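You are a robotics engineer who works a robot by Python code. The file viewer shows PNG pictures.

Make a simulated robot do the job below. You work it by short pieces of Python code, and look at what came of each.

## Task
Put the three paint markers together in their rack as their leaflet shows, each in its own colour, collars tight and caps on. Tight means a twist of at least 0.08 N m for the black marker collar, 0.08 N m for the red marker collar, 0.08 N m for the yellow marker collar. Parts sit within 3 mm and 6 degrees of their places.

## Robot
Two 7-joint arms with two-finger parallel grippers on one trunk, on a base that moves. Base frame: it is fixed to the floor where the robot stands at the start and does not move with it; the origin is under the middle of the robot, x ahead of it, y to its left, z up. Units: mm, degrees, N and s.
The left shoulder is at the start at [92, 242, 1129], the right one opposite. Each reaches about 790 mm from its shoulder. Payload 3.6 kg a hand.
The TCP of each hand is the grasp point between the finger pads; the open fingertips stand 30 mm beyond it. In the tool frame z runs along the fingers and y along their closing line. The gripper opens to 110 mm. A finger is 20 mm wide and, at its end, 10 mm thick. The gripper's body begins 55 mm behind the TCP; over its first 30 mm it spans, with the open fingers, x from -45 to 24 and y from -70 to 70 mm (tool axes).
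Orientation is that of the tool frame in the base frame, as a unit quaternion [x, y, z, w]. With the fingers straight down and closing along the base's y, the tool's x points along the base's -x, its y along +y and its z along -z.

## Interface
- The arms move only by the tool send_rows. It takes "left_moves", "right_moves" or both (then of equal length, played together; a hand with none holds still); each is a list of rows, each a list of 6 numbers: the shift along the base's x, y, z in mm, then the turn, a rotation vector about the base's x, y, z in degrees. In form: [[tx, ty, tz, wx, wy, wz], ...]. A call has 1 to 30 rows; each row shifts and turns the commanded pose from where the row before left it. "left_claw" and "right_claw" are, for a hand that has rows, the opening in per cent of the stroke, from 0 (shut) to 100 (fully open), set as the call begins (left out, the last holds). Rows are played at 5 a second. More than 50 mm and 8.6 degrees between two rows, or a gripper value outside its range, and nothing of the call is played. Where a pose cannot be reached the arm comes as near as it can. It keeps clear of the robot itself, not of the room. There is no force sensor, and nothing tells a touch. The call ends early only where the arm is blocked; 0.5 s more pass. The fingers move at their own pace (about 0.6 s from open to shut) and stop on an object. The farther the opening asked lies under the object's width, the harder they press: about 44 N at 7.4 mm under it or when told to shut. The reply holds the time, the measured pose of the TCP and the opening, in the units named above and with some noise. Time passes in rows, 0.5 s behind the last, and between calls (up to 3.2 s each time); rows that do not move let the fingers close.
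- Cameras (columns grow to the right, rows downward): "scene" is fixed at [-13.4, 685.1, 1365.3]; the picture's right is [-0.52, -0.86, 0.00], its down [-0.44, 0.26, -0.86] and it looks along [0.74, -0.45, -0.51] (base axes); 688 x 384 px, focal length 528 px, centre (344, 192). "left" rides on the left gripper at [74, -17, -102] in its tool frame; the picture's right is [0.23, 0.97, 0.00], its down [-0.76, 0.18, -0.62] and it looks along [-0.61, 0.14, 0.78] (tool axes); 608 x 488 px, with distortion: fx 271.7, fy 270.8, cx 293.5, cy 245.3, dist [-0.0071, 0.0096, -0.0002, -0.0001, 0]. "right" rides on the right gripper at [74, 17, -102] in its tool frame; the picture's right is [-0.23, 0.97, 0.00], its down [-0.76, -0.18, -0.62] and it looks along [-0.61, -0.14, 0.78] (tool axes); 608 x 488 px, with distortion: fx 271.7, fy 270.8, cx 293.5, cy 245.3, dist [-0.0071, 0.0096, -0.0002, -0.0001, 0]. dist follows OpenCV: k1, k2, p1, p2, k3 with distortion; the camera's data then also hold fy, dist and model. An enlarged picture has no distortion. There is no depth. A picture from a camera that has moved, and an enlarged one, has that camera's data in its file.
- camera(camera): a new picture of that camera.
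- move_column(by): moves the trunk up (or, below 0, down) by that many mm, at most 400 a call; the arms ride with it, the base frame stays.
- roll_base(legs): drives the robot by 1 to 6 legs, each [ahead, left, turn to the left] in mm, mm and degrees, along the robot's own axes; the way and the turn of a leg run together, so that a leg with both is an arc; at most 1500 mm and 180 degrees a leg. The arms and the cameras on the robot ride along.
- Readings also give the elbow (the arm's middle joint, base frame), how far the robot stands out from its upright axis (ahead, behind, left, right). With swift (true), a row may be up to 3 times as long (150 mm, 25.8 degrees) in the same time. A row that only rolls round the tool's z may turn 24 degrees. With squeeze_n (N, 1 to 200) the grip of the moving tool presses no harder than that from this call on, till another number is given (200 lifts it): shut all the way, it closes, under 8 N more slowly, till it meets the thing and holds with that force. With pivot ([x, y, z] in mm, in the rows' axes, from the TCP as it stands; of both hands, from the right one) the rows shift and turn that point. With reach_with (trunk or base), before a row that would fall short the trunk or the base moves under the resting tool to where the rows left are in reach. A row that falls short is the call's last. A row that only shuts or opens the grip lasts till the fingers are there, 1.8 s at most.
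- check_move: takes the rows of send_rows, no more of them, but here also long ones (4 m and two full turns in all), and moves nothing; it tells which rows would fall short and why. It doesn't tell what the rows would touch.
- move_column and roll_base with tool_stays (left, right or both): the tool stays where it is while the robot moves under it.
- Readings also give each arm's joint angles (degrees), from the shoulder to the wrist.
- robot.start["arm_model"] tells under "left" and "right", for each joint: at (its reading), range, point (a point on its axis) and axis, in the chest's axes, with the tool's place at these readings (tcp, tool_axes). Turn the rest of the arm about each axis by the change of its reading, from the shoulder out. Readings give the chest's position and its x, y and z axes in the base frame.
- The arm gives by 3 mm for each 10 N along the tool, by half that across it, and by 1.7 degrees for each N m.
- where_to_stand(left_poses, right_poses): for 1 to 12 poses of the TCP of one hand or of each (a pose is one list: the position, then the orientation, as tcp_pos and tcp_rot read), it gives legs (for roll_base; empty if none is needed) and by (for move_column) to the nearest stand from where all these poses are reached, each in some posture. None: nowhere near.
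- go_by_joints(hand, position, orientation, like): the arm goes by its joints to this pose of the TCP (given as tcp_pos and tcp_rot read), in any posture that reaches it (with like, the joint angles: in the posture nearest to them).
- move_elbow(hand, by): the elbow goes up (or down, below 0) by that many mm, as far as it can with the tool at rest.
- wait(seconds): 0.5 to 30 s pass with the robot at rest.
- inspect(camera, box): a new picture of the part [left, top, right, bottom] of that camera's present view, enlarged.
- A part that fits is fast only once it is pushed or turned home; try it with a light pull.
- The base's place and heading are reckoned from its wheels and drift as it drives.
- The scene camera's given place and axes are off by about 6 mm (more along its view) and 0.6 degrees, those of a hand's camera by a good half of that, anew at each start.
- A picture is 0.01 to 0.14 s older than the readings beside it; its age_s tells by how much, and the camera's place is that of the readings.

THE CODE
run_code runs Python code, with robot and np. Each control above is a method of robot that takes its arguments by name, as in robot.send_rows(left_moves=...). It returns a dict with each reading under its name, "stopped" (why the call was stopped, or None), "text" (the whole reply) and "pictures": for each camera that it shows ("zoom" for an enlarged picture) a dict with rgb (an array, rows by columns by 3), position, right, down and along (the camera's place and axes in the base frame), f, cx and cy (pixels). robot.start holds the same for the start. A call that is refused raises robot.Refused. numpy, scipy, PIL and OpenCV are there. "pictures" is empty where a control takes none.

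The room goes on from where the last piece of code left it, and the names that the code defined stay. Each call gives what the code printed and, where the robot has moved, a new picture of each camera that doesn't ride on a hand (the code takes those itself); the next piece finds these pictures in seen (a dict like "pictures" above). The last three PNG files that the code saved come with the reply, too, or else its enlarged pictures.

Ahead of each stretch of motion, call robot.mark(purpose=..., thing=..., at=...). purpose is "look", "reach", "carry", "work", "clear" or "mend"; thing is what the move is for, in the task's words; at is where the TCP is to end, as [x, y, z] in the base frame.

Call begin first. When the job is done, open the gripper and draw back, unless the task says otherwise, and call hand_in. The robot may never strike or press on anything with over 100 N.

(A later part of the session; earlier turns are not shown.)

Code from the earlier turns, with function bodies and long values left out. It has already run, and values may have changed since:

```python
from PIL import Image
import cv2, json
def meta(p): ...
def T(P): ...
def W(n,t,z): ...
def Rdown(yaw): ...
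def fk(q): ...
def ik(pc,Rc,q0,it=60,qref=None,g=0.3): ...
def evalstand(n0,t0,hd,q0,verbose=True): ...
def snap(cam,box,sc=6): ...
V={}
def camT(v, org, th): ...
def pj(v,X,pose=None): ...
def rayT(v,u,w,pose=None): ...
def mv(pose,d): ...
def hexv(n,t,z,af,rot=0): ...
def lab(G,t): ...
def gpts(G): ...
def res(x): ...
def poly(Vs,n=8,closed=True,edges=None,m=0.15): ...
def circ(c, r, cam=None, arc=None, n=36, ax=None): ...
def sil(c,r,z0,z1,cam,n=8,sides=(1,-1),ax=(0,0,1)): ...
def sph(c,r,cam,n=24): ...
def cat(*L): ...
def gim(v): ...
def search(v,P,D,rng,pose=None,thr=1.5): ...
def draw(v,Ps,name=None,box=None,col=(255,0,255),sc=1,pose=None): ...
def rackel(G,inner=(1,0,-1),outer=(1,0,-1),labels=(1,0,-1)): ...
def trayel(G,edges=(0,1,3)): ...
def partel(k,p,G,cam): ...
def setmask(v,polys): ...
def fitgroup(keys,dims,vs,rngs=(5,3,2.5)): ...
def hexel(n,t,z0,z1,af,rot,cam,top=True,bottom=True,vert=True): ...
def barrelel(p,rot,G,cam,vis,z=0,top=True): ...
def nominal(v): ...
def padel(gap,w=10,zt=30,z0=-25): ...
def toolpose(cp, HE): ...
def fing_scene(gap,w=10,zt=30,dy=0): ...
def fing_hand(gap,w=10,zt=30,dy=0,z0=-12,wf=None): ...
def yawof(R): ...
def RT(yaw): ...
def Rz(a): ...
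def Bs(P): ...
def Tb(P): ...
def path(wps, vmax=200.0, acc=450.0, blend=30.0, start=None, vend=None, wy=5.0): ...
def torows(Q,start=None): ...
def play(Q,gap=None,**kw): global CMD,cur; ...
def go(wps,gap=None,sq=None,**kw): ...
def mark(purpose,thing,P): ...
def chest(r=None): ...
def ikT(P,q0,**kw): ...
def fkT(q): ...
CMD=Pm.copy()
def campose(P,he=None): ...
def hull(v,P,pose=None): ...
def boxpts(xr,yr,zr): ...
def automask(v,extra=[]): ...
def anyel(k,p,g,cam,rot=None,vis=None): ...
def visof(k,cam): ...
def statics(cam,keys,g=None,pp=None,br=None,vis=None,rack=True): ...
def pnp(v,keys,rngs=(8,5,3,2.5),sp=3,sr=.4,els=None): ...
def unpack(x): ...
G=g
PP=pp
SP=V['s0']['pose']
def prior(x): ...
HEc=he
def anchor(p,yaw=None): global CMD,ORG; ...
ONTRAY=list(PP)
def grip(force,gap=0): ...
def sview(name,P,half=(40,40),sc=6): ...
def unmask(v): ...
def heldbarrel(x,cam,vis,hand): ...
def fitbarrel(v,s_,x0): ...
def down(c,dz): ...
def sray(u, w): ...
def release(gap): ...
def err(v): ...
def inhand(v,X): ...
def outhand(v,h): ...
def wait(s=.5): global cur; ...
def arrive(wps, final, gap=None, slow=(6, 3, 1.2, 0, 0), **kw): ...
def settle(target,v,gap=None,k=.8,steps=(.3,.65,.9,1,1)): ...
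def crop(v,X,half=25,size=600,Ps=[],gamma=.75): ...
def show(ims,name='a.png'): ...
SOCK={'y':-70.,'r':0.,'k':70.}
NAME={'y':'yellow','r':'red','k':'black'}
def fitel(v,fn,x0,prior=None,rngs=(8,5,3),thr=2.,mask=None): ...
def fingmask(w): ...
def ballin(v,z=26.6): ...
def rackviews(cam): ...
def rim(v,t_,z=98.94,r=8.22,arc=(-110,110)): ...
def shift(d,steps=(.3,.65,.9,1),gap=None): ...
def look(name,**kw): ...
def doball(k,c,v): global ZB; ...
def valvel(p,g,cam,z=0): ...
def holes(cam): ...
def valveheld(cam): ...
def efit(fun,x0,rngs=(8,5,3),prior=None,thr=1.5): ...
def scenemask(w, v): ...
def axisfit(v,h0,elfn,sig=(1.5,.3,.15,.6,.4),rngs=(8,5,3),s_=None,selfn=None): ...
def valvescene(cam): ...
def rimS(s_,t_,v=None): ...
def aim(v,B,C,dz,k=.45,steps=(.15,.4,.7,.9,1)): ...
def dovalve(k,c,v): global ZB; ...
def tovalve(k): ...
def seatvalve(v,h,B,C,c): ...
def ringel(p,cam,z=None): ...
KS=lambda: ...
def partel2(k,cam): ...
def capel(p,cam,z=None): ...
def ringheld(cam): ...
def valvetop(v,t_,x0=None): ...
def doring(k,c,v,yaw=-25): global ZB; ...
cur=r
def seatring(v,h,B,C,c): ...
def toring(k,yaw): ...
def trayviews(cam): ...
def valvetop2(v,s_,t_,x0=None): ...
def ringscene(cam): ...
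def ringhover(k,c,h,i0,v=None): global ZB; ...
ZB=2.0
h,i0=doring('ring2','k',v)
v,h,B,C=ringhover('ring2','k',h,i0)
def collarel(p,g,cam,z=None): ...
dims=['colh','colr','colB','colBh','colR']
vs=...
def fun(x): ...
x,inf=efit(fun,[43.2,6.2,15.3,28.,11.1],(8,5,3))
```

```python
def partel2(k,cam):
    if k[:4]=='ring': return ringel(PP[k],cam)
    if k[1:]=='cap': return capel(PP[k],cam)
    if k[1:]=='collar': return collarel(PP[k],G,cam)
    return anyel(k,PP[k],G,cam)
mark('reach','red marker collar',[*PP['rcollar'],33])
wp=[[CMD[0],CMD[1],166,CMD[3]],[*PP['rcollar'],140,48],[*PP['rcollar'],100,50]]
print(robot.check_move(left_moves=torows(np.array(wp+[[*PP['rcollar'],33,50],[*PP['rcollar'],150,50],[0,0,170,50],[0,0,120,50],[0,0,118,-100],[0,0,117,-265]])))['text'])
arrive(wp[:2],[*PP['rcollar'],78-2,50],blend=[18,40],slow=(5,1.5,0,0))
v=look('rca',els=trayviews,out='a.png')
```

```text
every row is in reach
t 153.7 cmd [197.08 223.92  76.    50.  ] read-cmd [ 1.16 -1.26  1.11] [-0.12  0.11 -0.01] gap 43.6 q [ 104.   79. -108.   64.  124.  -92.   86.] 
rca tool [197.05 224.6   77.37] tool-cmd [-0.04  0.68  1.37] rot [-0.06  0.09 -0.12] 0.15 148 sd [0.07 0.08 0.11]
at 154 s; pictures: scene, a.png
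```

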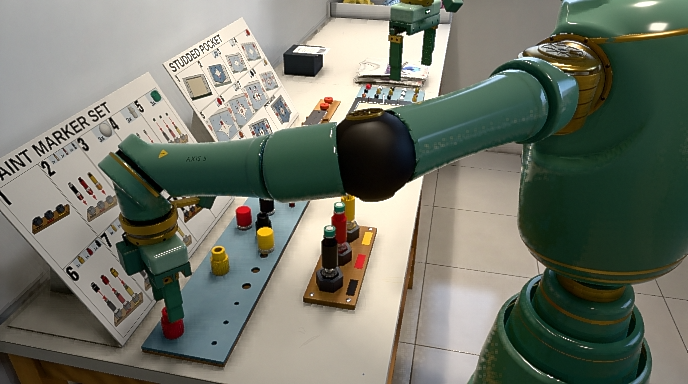

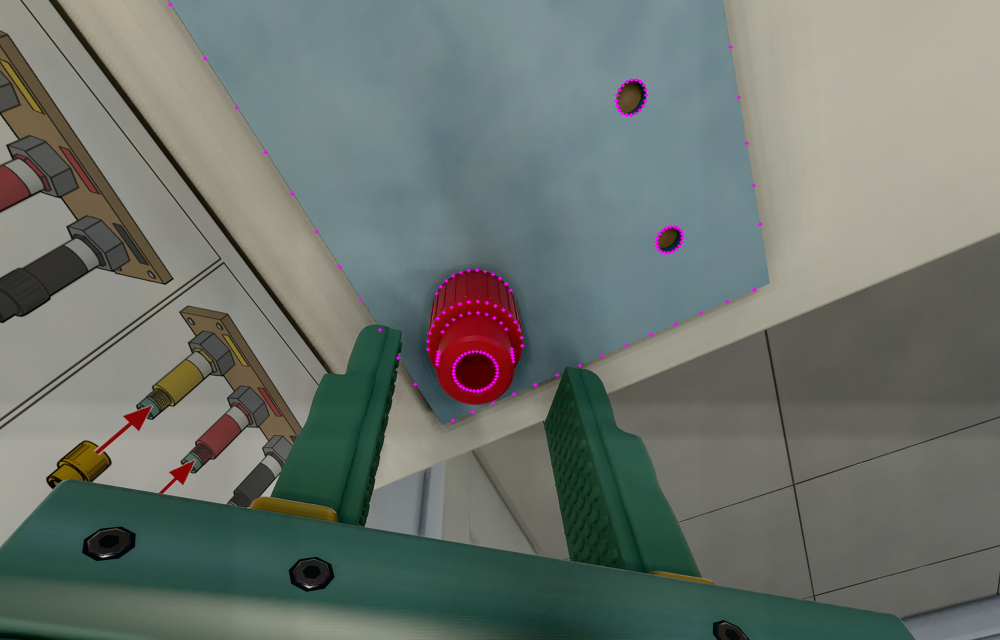

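```python
CX=[boxpts((-15,15),(-15,15),(-11,35))]
def collarheld(cam):
    c=lambda h:np.array([0,0,h]);g=G
    return cat(circ(c(g['colh']),g['colr'],n=48),circ(c(g['colBh']),g['colB'],cam,(-70,70)),circ(c(g['colBh']),g['colR'],cam,(-70,70),n=24),circ(c(.3),g['colB'],cam,(-50,50),n=30))
def collarscene(cam):
    c=lambda h:np.array([0,0,h]);g=G
    return cat(circ(c(g['colh']),g['colr'],n=36),circ(c(g['colBh']),g['colB'],cam,(-90,90)),circ(c(.3),g['colB'],cam,(-85,85),n=40),sil(c(0),g['colR'],31,42,cam,6))
def ringtop(v,s_,t_):
    w=unmask(v);fingmask(w);s2=unmask(s_);scenemask(s2,v)
    def fun(x):
        c=lambda z:np.array([x[0],x[1],z]);cam=w['pose'][0]
        return [(w,w['pose'])+cat(circ(c(84.6),G['bR'],cam,(-80,80),n=50),circ(c(100.95),G['flR'],cam,(-50,50),n=20)),
                (s2,SP)+cat(circ(c(84.6),G['bR'],SP[0],(-100,100),n=50),sil(c(0),G['ringR'],102,107,SP[0],6))]
    best=None
    for d in(-.8,0,.8):
        x,inf=efit(fun,[d,t_],(4,3,2.5),None,2.)
        if best is None or inf['inl']>best[1]['inl']: best=(x,inf)
    x,inf=best;print('barrel',x,inf['med'],inf['inl'],inf['n']);return x,[f[2] for f in fun(x)]
def docollar(c,v,yaw=50):
    global ZB
    k=c+'collar';e=err(v)
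    go([np.r_[np.r_[PP[k],34]-e[:3]*[.5,.5,1],CMD[3]]],vmax=90,acc=200)
    grip(12);ONTRAY.remove(k)
    v=look(k+'g',extra=CX,els=trayviews);assert 27.5<cur['left_finger_gap']<30
    h,o,Q,P=axisfit(v,inhand(v,[*PP[k],G['tz']])*[1,0,1],collarheld,sig=(1.5,.3,.5,.6,.4));t_=SOCK[c]
    i0=crop(v,o+[0,0,22],33,500,Ps=P)
    mark('carry',NAME[c]+' marker collar',[0,t_,122])
    o=RT(yaw)@(h*[1,0,1]);fin=np.array([-o[0]+.2,t_-o[1],116.5+h[2]-ZB,yaw]);y0=CMD[3]
    arrive([[CMD[0],CMD[1],135,y0+(yaw-y0)*.2],[80,(CMD[1]+1.3*t_)/2.3,182,y0+(yaw-y0)*.7],[fin[0],fin[1],182,yaw]],fin,blend=[40,45,15],slow=(5,1.5,0,0))
    return h,i0
def collarhover(c,h,i0,v=None,scene=True):
    global ZB
    t_=SOCK[c]
    if v is None: v=look(c+'colh',extra=CX,els=rackviews);ZB=err(v)[2]
    s_=sview('s',[0,t_,120],(28,32))
    h,B,Q,P=axisfit(v,h*[1,0,1],collarheld,s_=s_ if scene else None,selfn=collarscene,rngs=(5,3,2.5),sig=(1.5,.3,.4,.6,.4));C,PC=ringtop(v,s_,t_);print('collar',B,'axis',Q[:,2]*57.3)
    show([i0]+[crop(w,B+[0,0,3],38,600,Ps=[P[min(i,len(P)-1)],PC[i]])[50:550] for i,w in enumerate((v,s_))])
    return v,h,B,C
ZB=1.8
h,i0=docollar('r',v)
v,h,B,C=collarhover('r',h,i0)
```

```text
t 155.1 cmd [197.1  223.58  32.63  50.  ] read-cmd [-0.8   0.54  0.38] [-0.12  0.11 -0.01] gap 43.6 q [  97.   76. -108.   61.  124.  -83.   81.] 
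t 156.7 cmd [197.1  223.58  32.63  50.  ] read-cmd [-0.4  -0.31  0.88] [-0.12  0.23 -0.01] gap 28.0 q [  97.   76. -108.   61.  125.  -83.   81.] 
rcollarg tool [197.79 224.49  34.52] tool-cmd [0.69 0.91 1.89] rot [-0.19  0.12 -0.07] 0.19 59 sd [0.08 0.09 0.11]
in hand [ 0.27 -0.03 34.61] tilt [-0.19  0.03] 0.18 82 sd [0.07 0.07 0.15 0.1  0.11]
t 160.2 cmd [  0.38   0.21 149.31  50.  ] read-cmd [ 1.07 -0.76  2.6 ] [ 0.11  0.23 -0.17] gap 28.0 q [ 106.   87.  -93.  134.  128. -111.  157.] 
rcolh tool [  1.89   0.37 152.12] tool-cmd [1.51 0.16 2.81] rot [-0.06  0.43 -0.15] 0.36 220 sd [0.06 0.09 0.09]
in hand [ 0.58 -0.01 34.36] tilt [-0.1 -0.1] 0.35 103 sd [0.06 0.07 0.07 0.09 0.1 ]
barrel [ 0.49 -0.17] 0.47 52 72
collar [  1.26  -0.12 117.76] axis [ 0.44 -0.08 57.3 ]
at 160 s; pictures: scene, a.png
```

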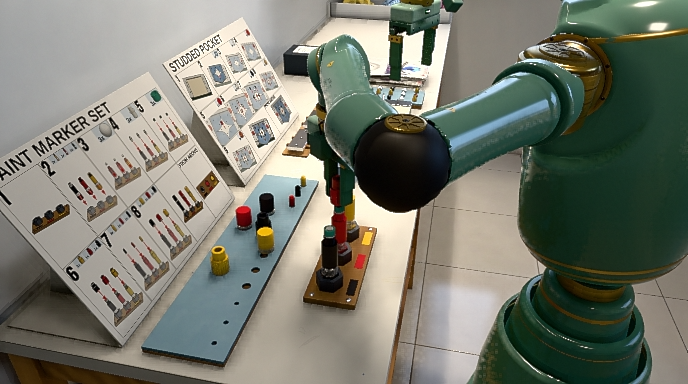

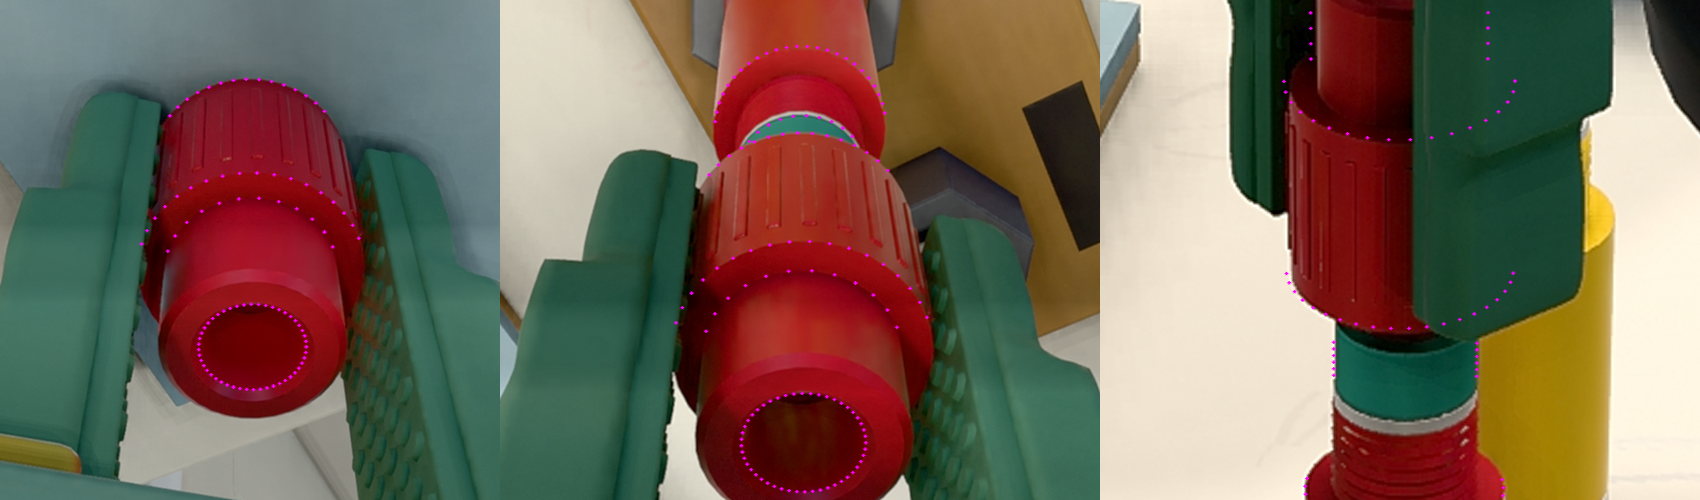

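```python
h=np.array([.45,0,34.5])
def collarstate(c,name='cs',out='a.png',scene=True,hh=None):
    t_=SOCK[c]
    v=look(name,extra=CX,els=rackviews)
    s_=sview('s',[0,t_,105],(28,32))
    h2,B,Q,P=axisfit(v,h if hh is None else hh,collarheld,rngs=(8,5,3),sig=(1.,.3,.4,.6,.4));print('collar bottom',B)
    if out: show([crop(w,B+[0,0,10],36,600,Ps=[P[0] if w is v else collarscene(SP[0]-B)[0]+B,circ([0,t_,84.6],G['bR'])[0]]) for i,w in enumerate((v,s_))],out)
    return v,h2,B
shift([-.1,0,-(117.7-93)],(.08,.22,.4,.58,.74,.87,.96,1))
v,h2,B=collarstate('r')
```

```text
t 162.1 cmd [  0.28   0.21 124.61  50.  ] read-cmd [0.87 1.16 2.5 ] [ 0.11  0.23 -0.17] gap 28.0 q [ 102.   87.  -94.  134.  121. -106.  154.] 
cs tool [  1.77   1.17 127.39] tool-cmd [1.49 0.96 2.78] rot [-0.05  0.41 -0.15] 0.4 202 sd [0.05 0.07 0.08]
in hand [ 0.55 -0.06 34.55] tilt [0.05 0.04] 0.17 78 sd [0.07 0.08 0.15 0.1  0.11]
collar bottom [ 1.21  0.68 92.85]
at 162 s; pictures: scene, a.png
```

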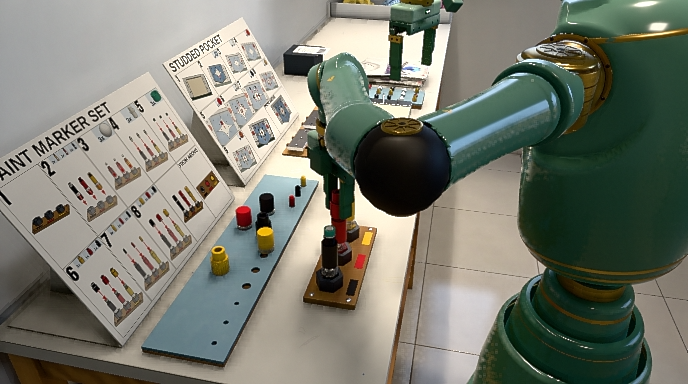

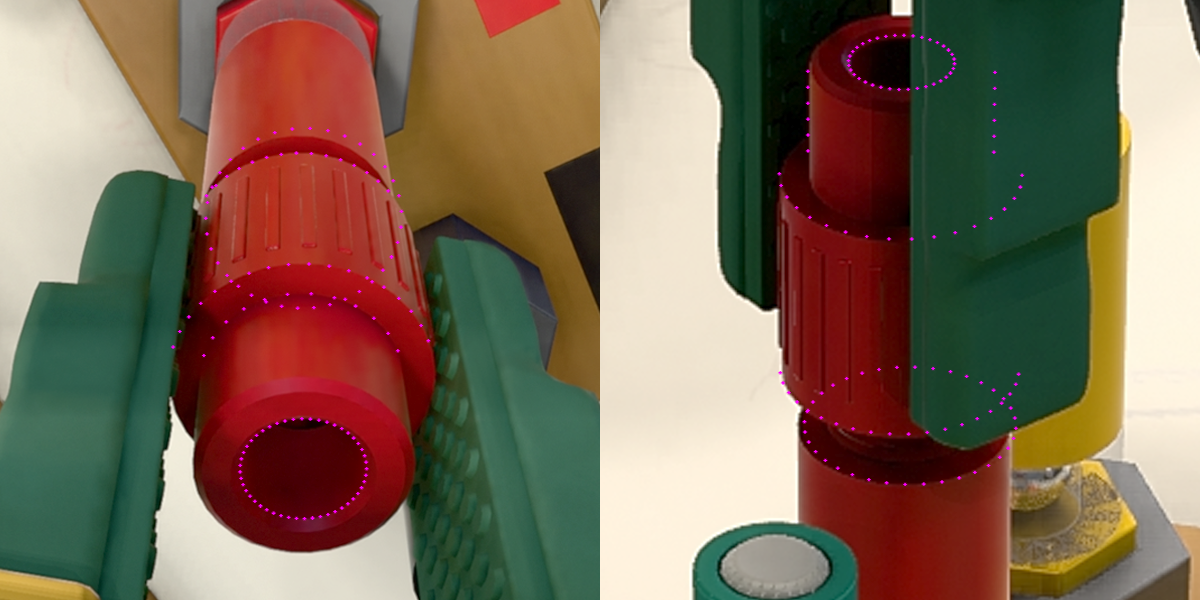

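```python
shift([-.5,-.45,-7],(.2,.45,.7,.9,1))
v,h2,B=collarstate('r')
```

```text
t 163.5 cmd [ -0.22  -0.24 117.61  50.  ] read-cmd [ 0.61 -0.35  6.5 ] [-0.11 -0.   -0.25] gap 28.2 q [ 102.   87.  -95.  134.  120. -105.  154.] 
cs tool [  1.17   0.1  124.88] tool-cmd [1.39 0.34 7.27] rot [-0.13  0.2  -0.2 ] 0.37 197 sd [0.05 0.08 0.07]
in hand [ 0.5  -0.04 34.31] tilt [ 0.14 -0.02] 0.21 79 sd [0.07 0.08 0.15 0.1  0.11]
collar bottom [ 0.76 -0.39 90.58]
at 163 s; pictures: scene, a.png
```

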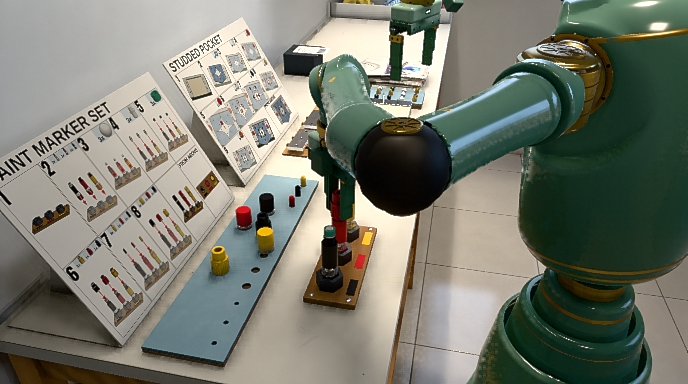

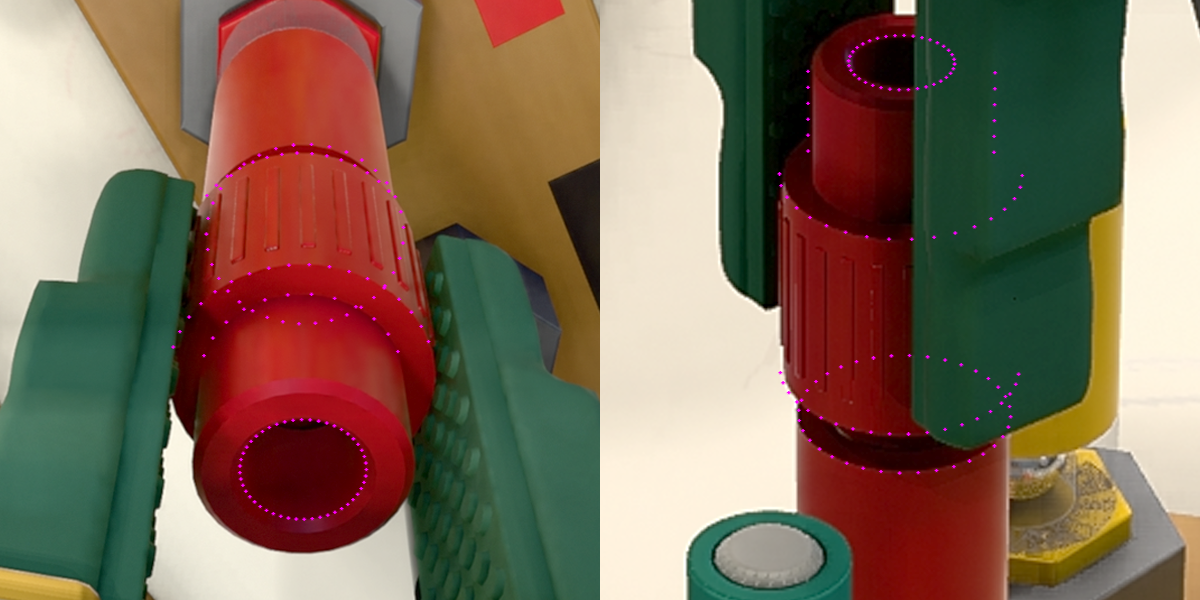

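```python
def roll(deg,rate=18.,gap=None,**kw):
    n=int(np.ceil(abs(deg)/rate))+2
    w=np.ones(n);w[0]=w[-1]=.35;w[1]=w[-2]=.75
    if n<=4: w=np.ones(max(1,n-2))
    a=np.cumsum(w)/w.sum()*deg
    return play([CMD+[0,0,0,x] for x in a],gap,**kw)
mark('work','red marker collar',[0,0,122])
roll(-160,15)
v,h2,B=collarstate('r')
```

```text
t 166.4 cmd [  -0.22   -0.24  117.61 -110.  ] read-cmd [-0.6  -0.67  4.6 ] [-0.31 -0.18  0.07] gap 27.6 q [  91.   87.  -84.  134.  120. -105.   -6.] 
cs tool [ -0.58  -0.39 122.78] tool-cmd [-0.36 -0.15  5.18] rot [-0.3  -0.3   0.26] 0.26 211 sd [0.05 0.11 0.08]
in hand [ 0.44  0.01 33.81] tilt [0.62 0.14] 0.36 73 sd [0.08 0.08 0.18 0.11 0.11]
collar bottom [-0.25 -0.15 88.98]
at 166 s; pictures: scene, a.png
```

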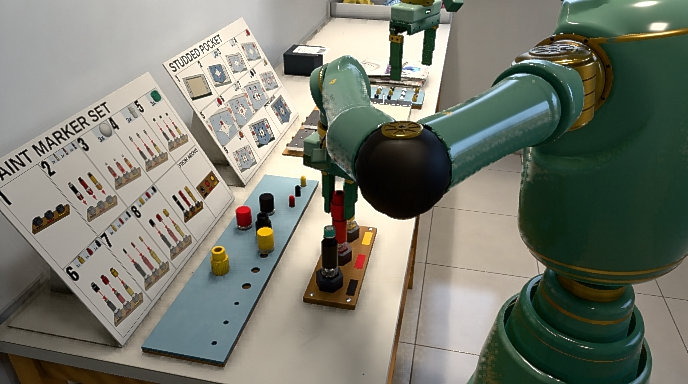

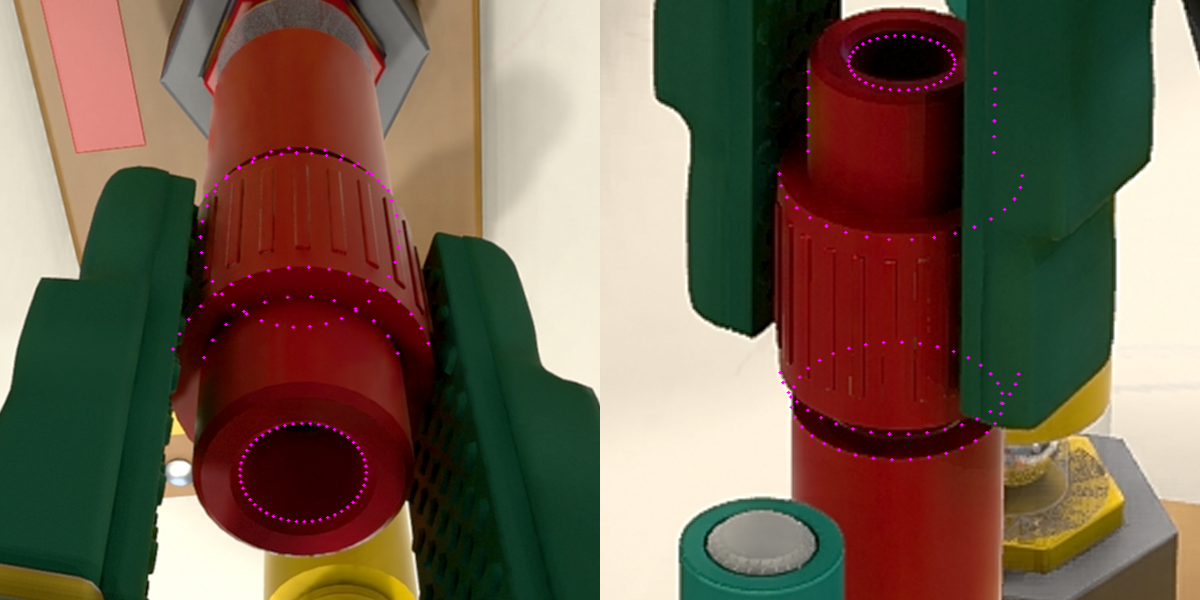

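```python
def collarZ(v,s_,t_,z0):
    w=unmask(s_)
    if v is not None: scenemask(w,v)
    def fun(x):
        o=np.array([x[0],t_,x[1]]);P,D=collarscene(SP[0]-o);return [(w,SP,P+o,D)]
    best=None
    for dz in(-1,0,1):
        x,inf=efit(fun,[0,z0+dz],(4,3,2.5),None,1.5)
        if best is None or inf['inl']>best[1]['inl']: best=(x,inf)
    x,inf=best;print('scene: collar n,z',x,inf['med'],inf['inl']);return x
def ribs(v,h):
    # unwrapped skirt of the held collar, as the hand camera sees it
    a=np.radians(np.arange(-62,40,.2));z=np.linspace(25,4,60);A,Z=np.meshgrid(a,z)
    P=np.stack([h[0]+14.6*np.cos(A),h[1]+14.6*np.sin(A),h[2]-Z],-1);uv=pj(v,P,HEc)-.5
    im=cv2.remap(v['rgb'],uv[...,0].astype(np.float32),uv[...,1].astype(np.float32),cv2.INTER_CUBIC)
    g=np.log(im.astype(np.float32).sum(2)+10);g=g-cv2.GaussianBlur(g,(0,0),8)
    return np.clip(128+g/(g.std()*3.5)*128,0,255).astype(np.uint8)
RB=[ribs(V['rcolh'],h),ribs(v,h2)]
collarZ(v,V['s'],0,89.3)
roll(-155,15)
v,h2,B=collarstate('r',hh=h2);collarZ(v,V['s'],0,B[2]);RB.append(ribs(v,h2))
Image.fromarray(np.vstack(RB)).resize((1020,120*len(RB))).save('b.png')
```

```text
scene: collar n,z [-0.22 89.8 ] 0.45 53
t 169.4 cmd [  -0.22   -0.24  117.61 -265.  ] read-cmd [ 0.39 -0.41  3.3 ] [ 0.06  0.15 -0.03] gap 27.6 q [  82.   86.  -74.  134.  120. -106. -160.] 
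cs tool [  0.63   0.14 122.11] tool-cmd [0.85 0.38 4.5 ] rot [0.03 0.18 0.03] 0.37 111 sd [0.05 0.06 0.1 ]
in hand [ 0.42 -0.03 33.4 ] tilt [0.15 0.06] 0.22 82 sd [0.07 0.07 0.14 0.11 0.11]
collar bottom [ 0.6  -0.26 88.71]
scene: collar n,z [ 0.29 89.  ] 0.51 69
at 169 s; pictures: scene, a.png, b.png
```

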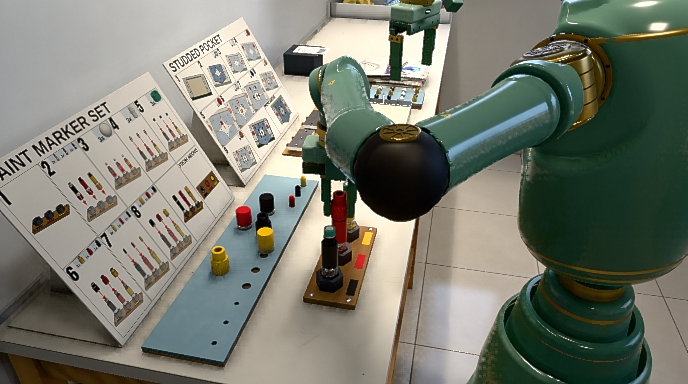

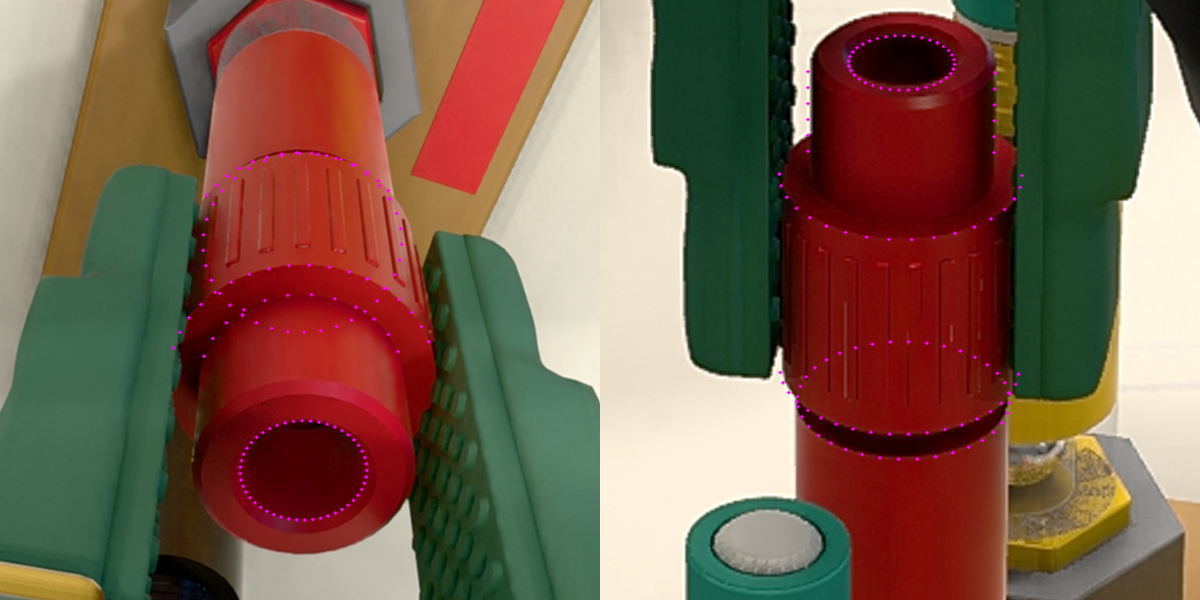

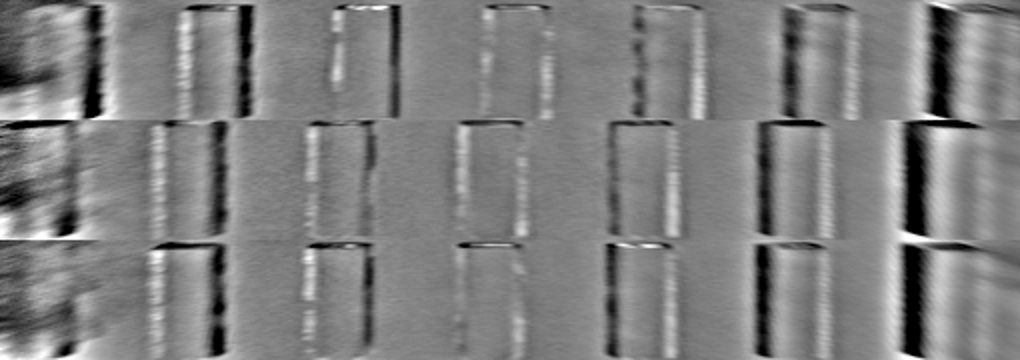

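```python
def rollrows(deg,rate,c0):
    n=int(np.ceil(abs(deg)/rate))+2
    w=np.ones(n);w[0]=w[-1]=.35;w[1]=w[-2]=.75
    return [c0+[0,0,0,x] for x in np.cumsum(w)/w.sum()*deg]
def rewind(deg=315):
    play([CMD.copy()]+rollrows(deg,22,CMD.copy()),40,squeeze_n=200)
def stroke(deg,dz=0,rate=18):
    c=CMD+[0,0,dz,-3 if dz else 0]
    play(([c] if dz else [])+rollrows(-deg+(3 if dz else 0),rate,c))
rewind()
grip(12)
v,h2,B=collarstate('r',hh=np.array([.4,0,Tb(cur['left_tcp_pos'])[2]+.7-89]),out=None);RB=[ribs(v,h2)];collarZ(v,V['s'],0,89)
stroke(160,-1.6,15)
v,h2,B=collarstate('r',hh=h2);collarZ(v,V['s'],0,B[2]);RB.append(ribs(v,h2))
Image.fromarray(np.vstack(RB)).resize((1020,120*len(RB))).save('b.png')
```

```text
t 173.7 cmd [ -0.22  -0.24 117.61  50.  ] read-cmd [ 0.33 -0.06  1.4 ] [0.23 0.01 0.16] gap 39.7 q [  76.   86.  -69.  134.  119. -107.  156.] 
t 174.8 cmd [ -0.22  -0.24 117.61  50.  ] read-cmd [ 0.62 -0.07  1.2 ] [-0.    0.11 -0.33] gap 28.6 q [  76.   86.  -69.  134.  119. -106.  155.] 
cs tool [  1.39  -0.11 119.59] tool-cmd [1.61 0.13 1.98] rot [-0.05  0.28 -0.18] 0.41 194 sd [0.04 0.07 0.07]
in hand [ 0.47  0.02 30.34] tilt [ 0.13 -0.21] 0.2 79 sd [0.07 0.08 0.14 0.11 0.11]
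collar bottom [ 0.92 -0.49 89.25]
scene: collar n,z [ 0.69 89.35] 0.54 32
t 178.0 cmd [  -0.22   -0.24  116.01 -110.  ] read-cmd [-1.28  0.48  1.4 ] [-0.16  0.2  -0.34] gap 28.5 q [  68.   86.  -61.  134.  119. -106.   -5.] 
cs tool [ -0.54  -0.11 118.24] tool-cmd [-0.32  0.14  2.23] rot [-0.18 -0.03 -0.23] 0.26 202 sd [0.05 0.1  0.08]
in hand [ 0.56 -0.   30.31] tilt [ 0.24 -0.1 ] 0.23 63 sd [0.08 0.08 0.16 0.12 0.11]
collar bottom [-0.33  0.33 87.93]
scene: collar n,z [-0.08 87.89] 0.47 53
at 178 s; pictures: scene, a.png, b.png
```

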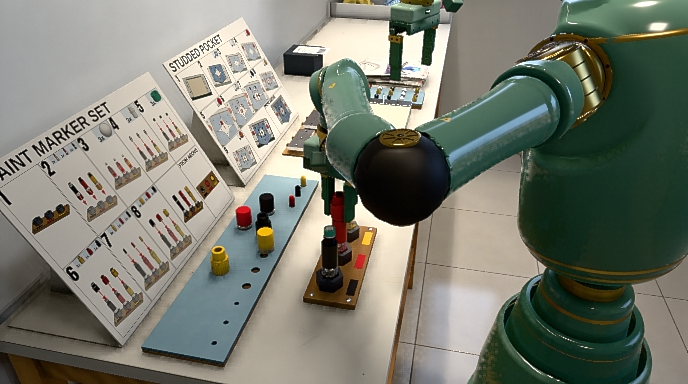

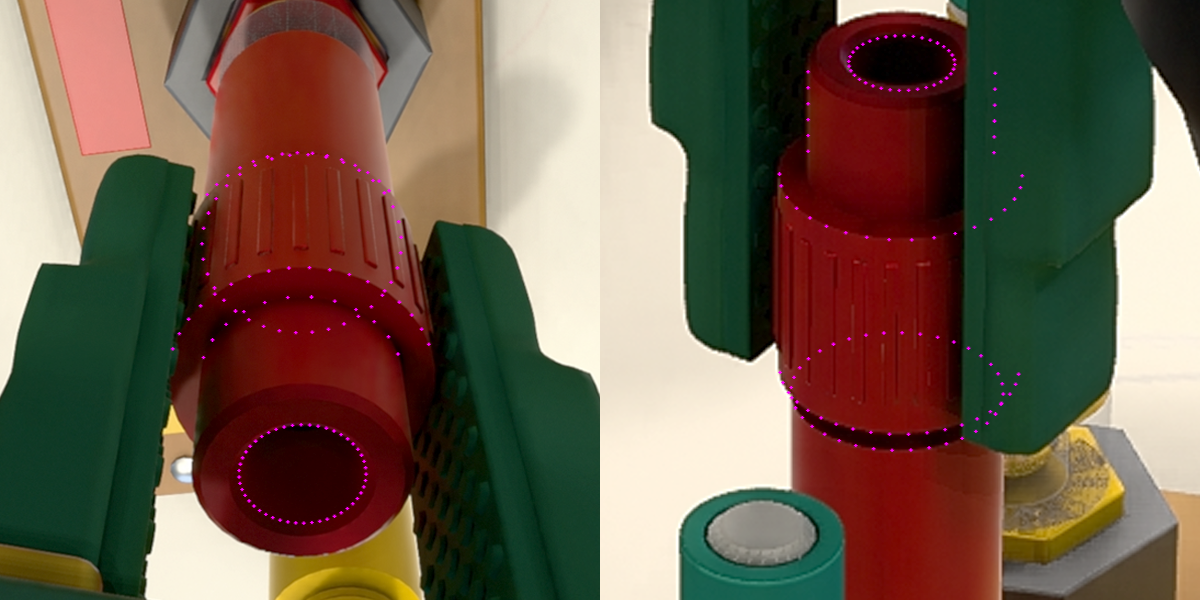

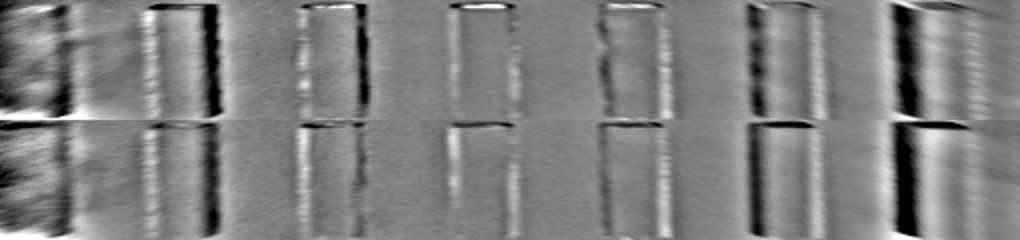

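```python
stroke(155,-1.2,15)
v,h2,B=collarstate('r',hh=h2);collarZ(v,V['s'],0,B[2]);RB.append(ribs(v,h2))
Image.fromarray(np.vstack(RB)).resize((1020,120*len(RB))).save('b.png')
```

```text
t 181.7 cmd [  -0.22   -0.24  114.81 -265.  ] read-cmd [-0.43  0.6   2.4 ] [ 0.1   0.05 -0.03] gap 28.5 q [  60.   86.  -53.  134.  119. -108. -160.] 
cs tool [  0.51   0.38 117.55] tool-cmd [0.74 0.62 2.74] rot [0.04 0.09 0.01] 0.39 105 sd [0.07 0.06 0.11]
in hand [ 0.53 -0.01 30.28] tilt [0.18 0.  ] 0.17 80 sd [0.08 0.07 0.14 0.11 0.1 ]
collar bottom [ 0.52 -0.12 87.27]
scene: collar n,z [ 0.35 87.13] 0.47 68
at 182 s; pictures: scene, a.png, b.png
```

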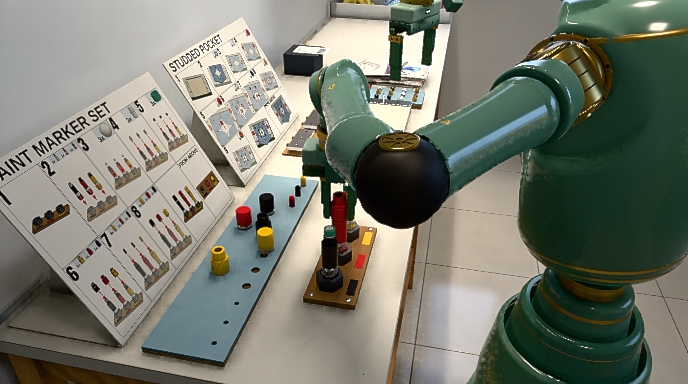

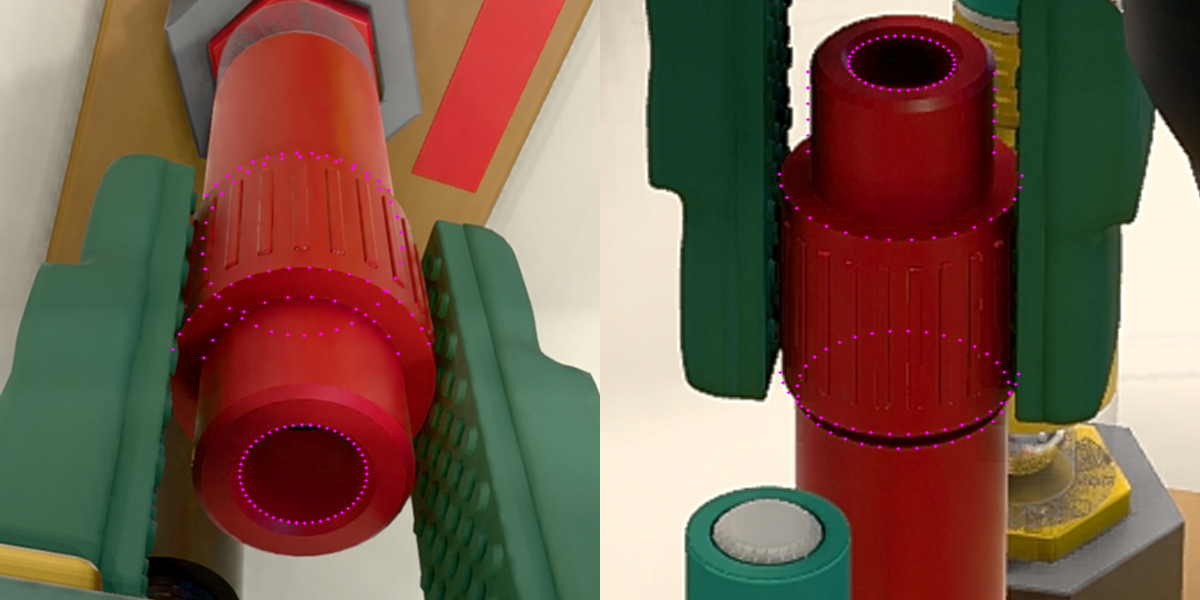

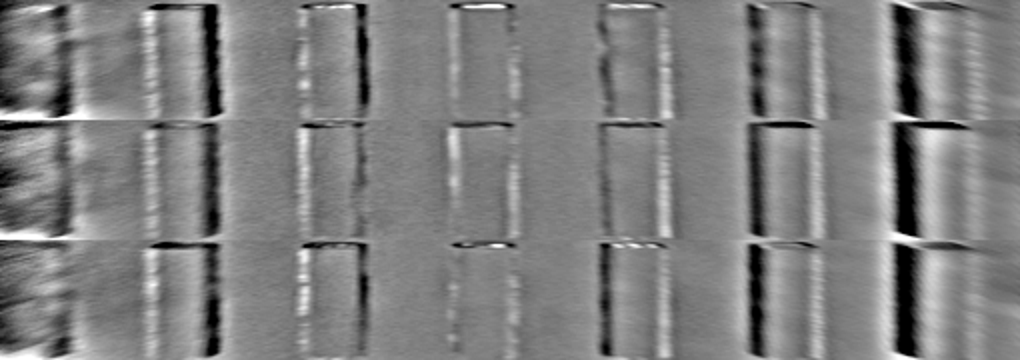

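```python
rewind()
grip(12)
v,h2,B=collarstate('r',hh=np.array([.4,0,CMD[2]+2.1-87.1]),out=None);RB=[ribs(v,h2)]
stroke(160,-1.6,15)
v,h2,B=collarstate('r',hh=h2);collarZ(v,V['s'],0,B[2]);RB.append(ribs(v,h2))
Image.fromarray(np.vstack(RB)).resize((1020,120*len(RB))).save('b.png')
```

```text
t 186.0 cmd [ -0.22  -0.24 114.81  50.  ] read-cmd [ 0.54 -0.42  1.  ] [ 0.    0.   -0.17] gap 40.6 q [  61.   86.  -55.  134.  119. -107.  156.] 
t 187.4 cmd [ -0.22  -0.24 114.81  50.  ] read-cmd [ 0.47 -0.2   1.1 ] [ 0.23  0.01 -0.01] gap 27.5 q [  61.   86.  -55.  134.  119. -107.  156.] 
cs tool [  1.03   0.08 116.57] tool-cmd [1.25 0.32 1.76] rot [0.14 0.24 0.08] 0.42 190 sd [0.04 0.07 0.07]
in hand [ 0.59  0.   29.26] tilt [ 0.2  -0.06] 0.33 74 sd [0.08 0.08 0.15 0.11 0.11]
collar bottom [ 0.53 -0.3  87.3 ]
t 190.5 cmd [  -0.22   -0.24  113.21 -110.  ] read-cmd [ 0.37 -1.26  0.9 ] [-0.05  0.22 -0.25] gap 27.5 q [  61.   86.  -54.  133.  118. -107.   -5.] 
cs tool [ -0.03  -0.56 115.1 ] tool-cmd [ 0.19 -0.32  1.89] rot [-0.09  0.07 -0.06] 0.32 192 sd [0.05 0.1  0.08]
in hand [ 0.72 -0.02 29.09] tilt [ 0.29 -0.02] 0.23 64 sd [0.08 0.07 0.16 0.11 0.11]
collar bottom [ 0.16  0.07 86.01]
scene: collar n,z [ 0.37 86.34] 0.42 54
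at 191 s; pictures: scene, a.png, b.png
```

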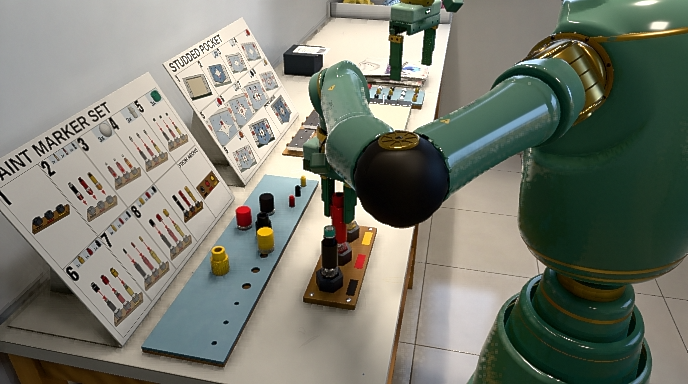

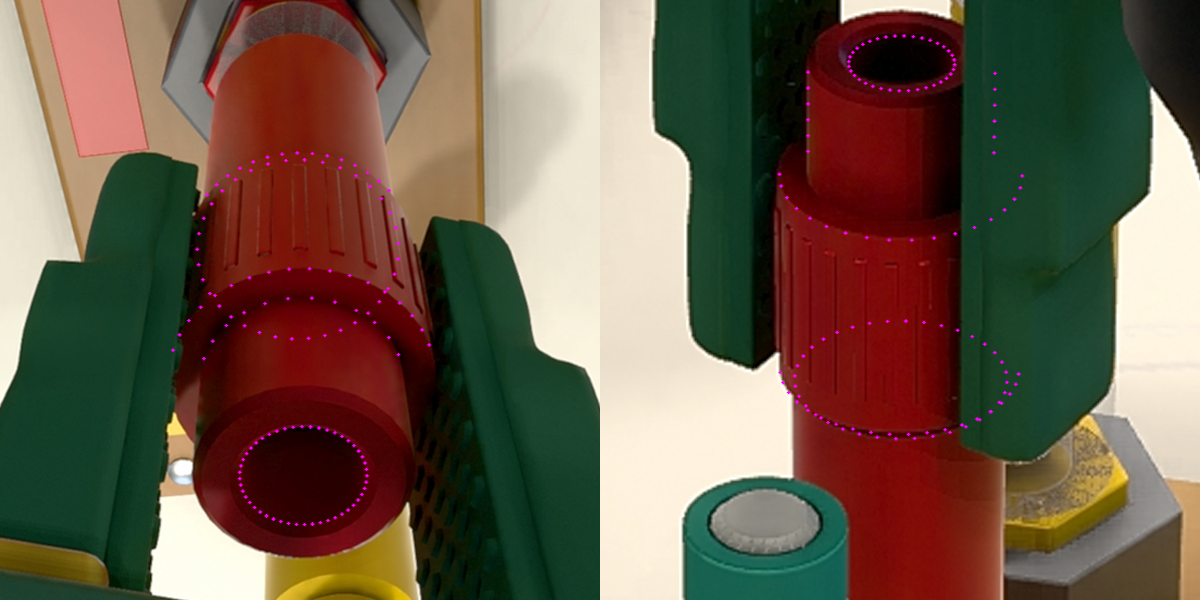

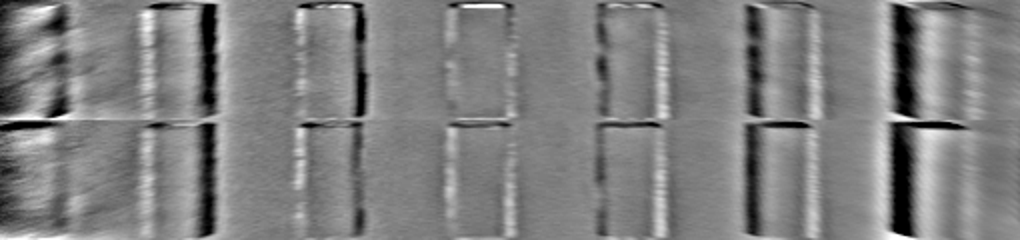

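```python
stroke(155,-1.2,15)
v,h2,B=collarstate('r',hh=h2);collarZ(v,V['s'],0,B[2]);RB.append(ribs(v,h2))
Image.fromarray(np.vstack(RB)).resize((1020,120*len(RB))).save('b.png')
```

```text
t 193.6 cmd [  -0.22   -0.24  112.01 -265.  ] read-cmd [ 0.52 -0.84  1.3 ] [ 0.06  0.15 -0.28] gap 27.5 q [  53.   85.  -47.  133.  118. -108. -160.] 
cs tool [  0.52   0.35 114.58] tool-cmd [0.75 0.59 2.57] rot [ 0.16  0.21 -0.07] 0.33 107 sd [0.05 0.06 0.1 ]
in hand [ 0.67 -0.05 29.03] tilt [0.12 0.04] 0.15 79 sd [0.07 0.07 0.13 0.1  0.1 ]
collar bottom [ 0.52 -0.24 85.55]
scene: collar n,z [ 0.35 85.56] 0.47 70
at 194 s; pictures: scene, a.png, b.png
```

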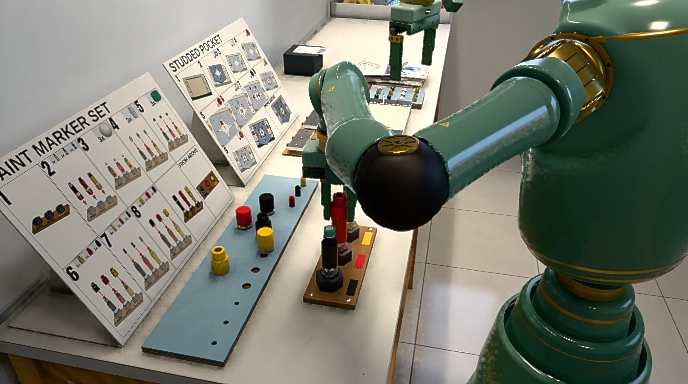

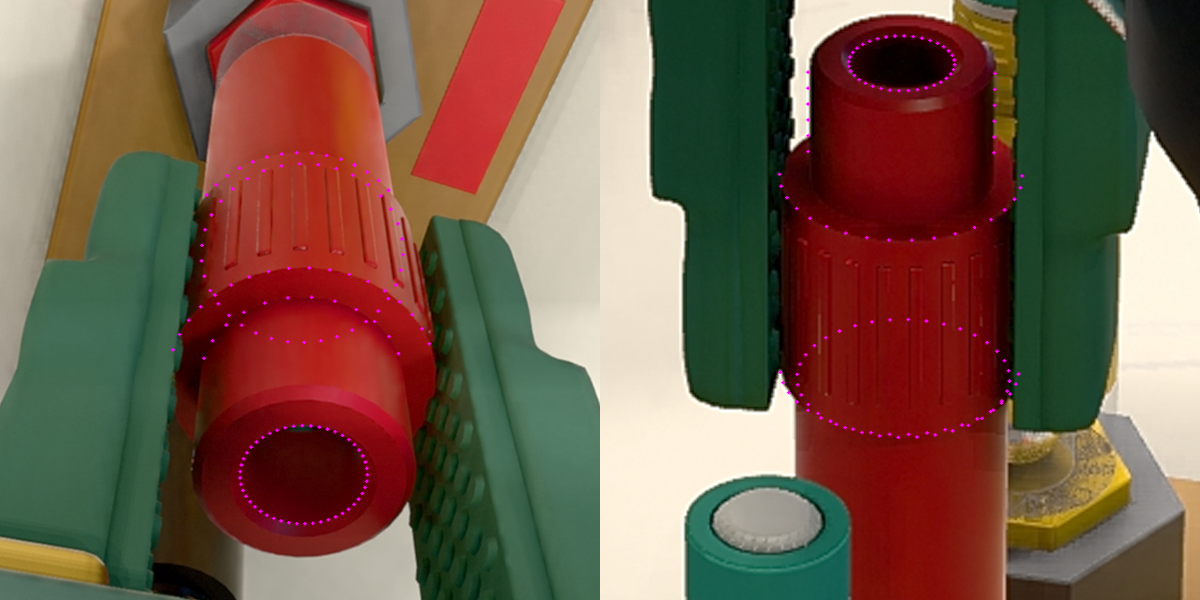

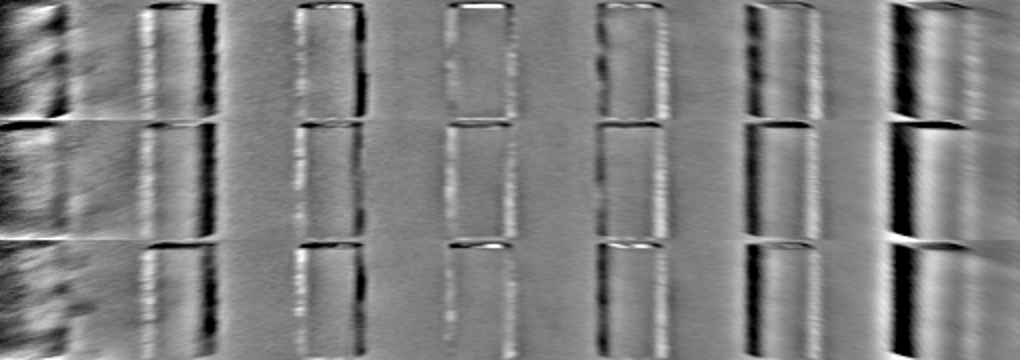

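```python
rewind()
grip(12)
v,h2,B=collarstate('r',hh=np.array([.4,0,CMD[2]+2.0-85.55]),out=None);RB=[ribs(v,h2)]
stroke(142,-1.2,15)
v,h2,B=collarstate('r',hh=h2);collarZ(v,V['s'],0,B[2]);RB.append(ribs(v,h2))
Image.fromarray(np.vstack(RB)).resize((1020,120*len(RB))).save('b.png')
```

```text
t 198.1 cmd [ -0.22  -0.24 112.01  50.  ] read-cmd [-0.53 -0.6  -0.2 ] [ 0.11  0.12 -0.17] gap 39.8 q [  57.   86.  -51.  133.  118. -107.  155.] 
t 199.2 cmd [ -0.22  -0.24 112.01  50.  ] read-cmd [-0.69 -1.16 -0.7 ] [ 0.23 -0.11 -0.17] gap 28.5 q [  57.   86.  -52.  134.  118. -107.  155.] 
cs tool [  0.42   0.13 113.19] tool-cmd [0.65 0.37 1.18] rot [ 0.17  0.   -0.04] 0.42 189 sd [0.04 0.07 0.07]
in hand [ 0.63 -0.02 27.66] tilt [0.1  0.13] 0.41 79 sd [0.08 0.07 0.17 0.11 0.11]
collar bottom [ 0.03 -0.28 85.52]
t 202.2 cmd [ -0.22  -0.24 110.81 -92.  ] read-cmd [ 0.31 -0.77  0.3 ] [ 0.03  0.25 -0.29] gap 28.5 q [  51.   85.  -45.  133.  118. -108.   13.] 
cs tool [  0.62  -0.69 111.93] tool-cmd [ 0.84 -0.45  1.12] rot [ 0.    0.21 -0.22] 0.3 179 sd [0.05 0.09 0.09]
in hand [ 0.8  -0.04 27.43] tilt [0.2  0.13] 0.18 55 sd [0.09 0.07 0.2  0.12 0.11]
collar bottom [ 0.51  0.12 84.5 ]
scene: collar n,z [ 0.63 84.69] 0.54 57
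at 202 s; pictures: scene, a.png, b.png
```

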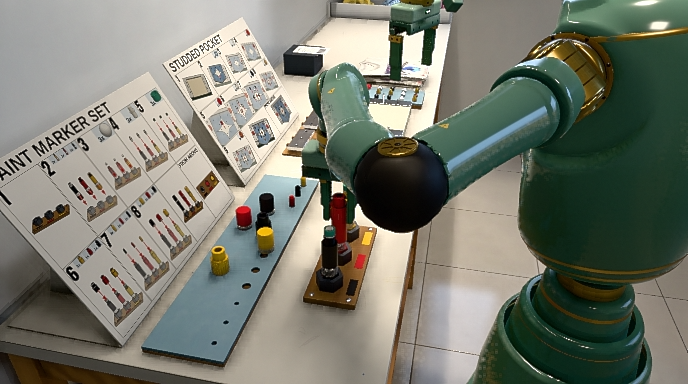

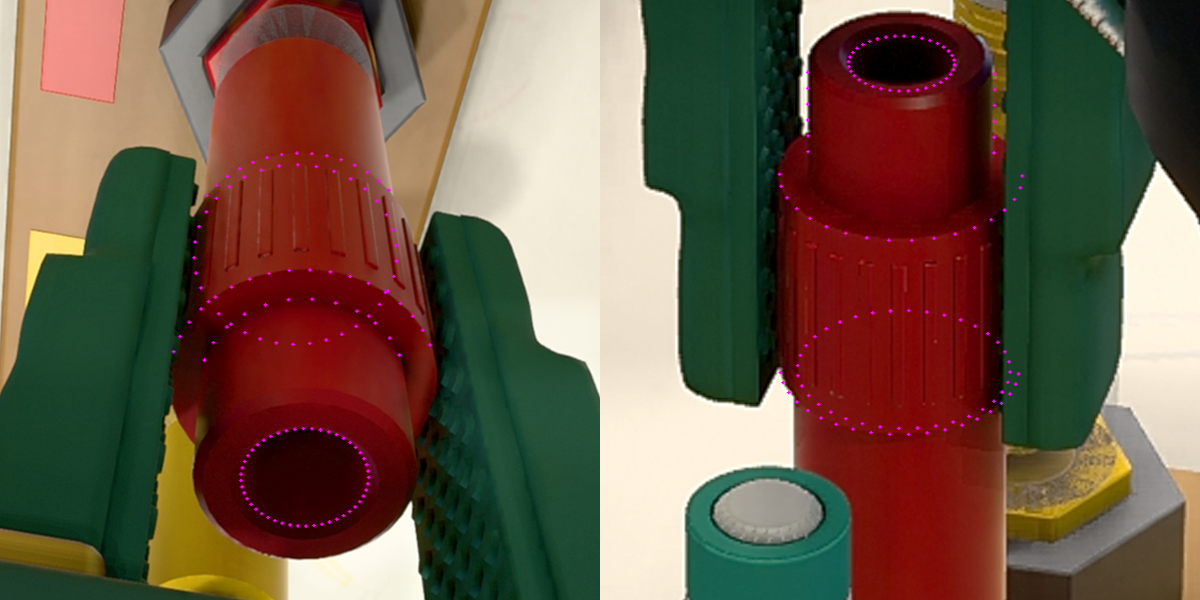

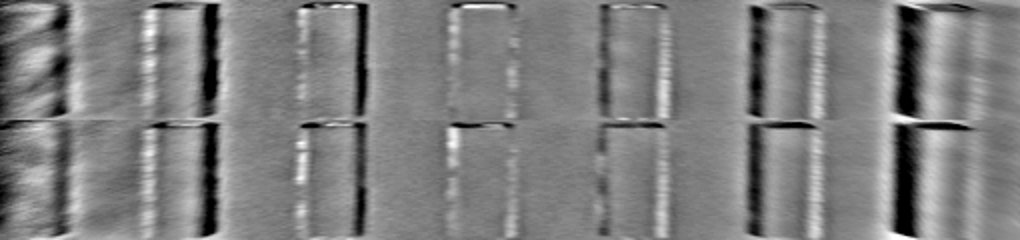

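```python
def slowturn(deg,dz=-.2):
    n=int(np.ceil(deg/7.5));play([CMD+np.array([0,0,dz,-deg])*(i+1)/n for i in range(n)])
slowturn(37)
v,h2,B=collarstate('r',hh=h2);collarZ(v,V['s'],0,B[2]);RB.append(ribs(v,h2))
Image.fromarray(np.vstack(RB)).resize((1020,120*len(RB))).save('b.png')
```

```text
t 203.5 cmd [  -0.22   -0.24  110.61 -129.  ] read-cmd [0.51 1.49 0.  ] [-0.24  0.33 -0.11] gap 28.6 q [  49.   85.  -43.  133.  118. -107.  -24.] 
cs tool [  0.45   0.22 111.76] tool-cmd [0.68 0.46 1.16] rot [-0.29  0.17 -0.1 ] 0.32 187 sd [0.06 0.04 0.11]
in hand [ 0.33 -0.08 27.19] tilt [0.16 0.09] 0.18 76 sd [0.08 0.07 0.13 0.11 0.11]
collar bottom [ 0.52  0.39 84.57]
scene: collar n,z [ 0.86 84.54] 0.33 41
at 204 s; pictures: scene, a.png, b.png
```

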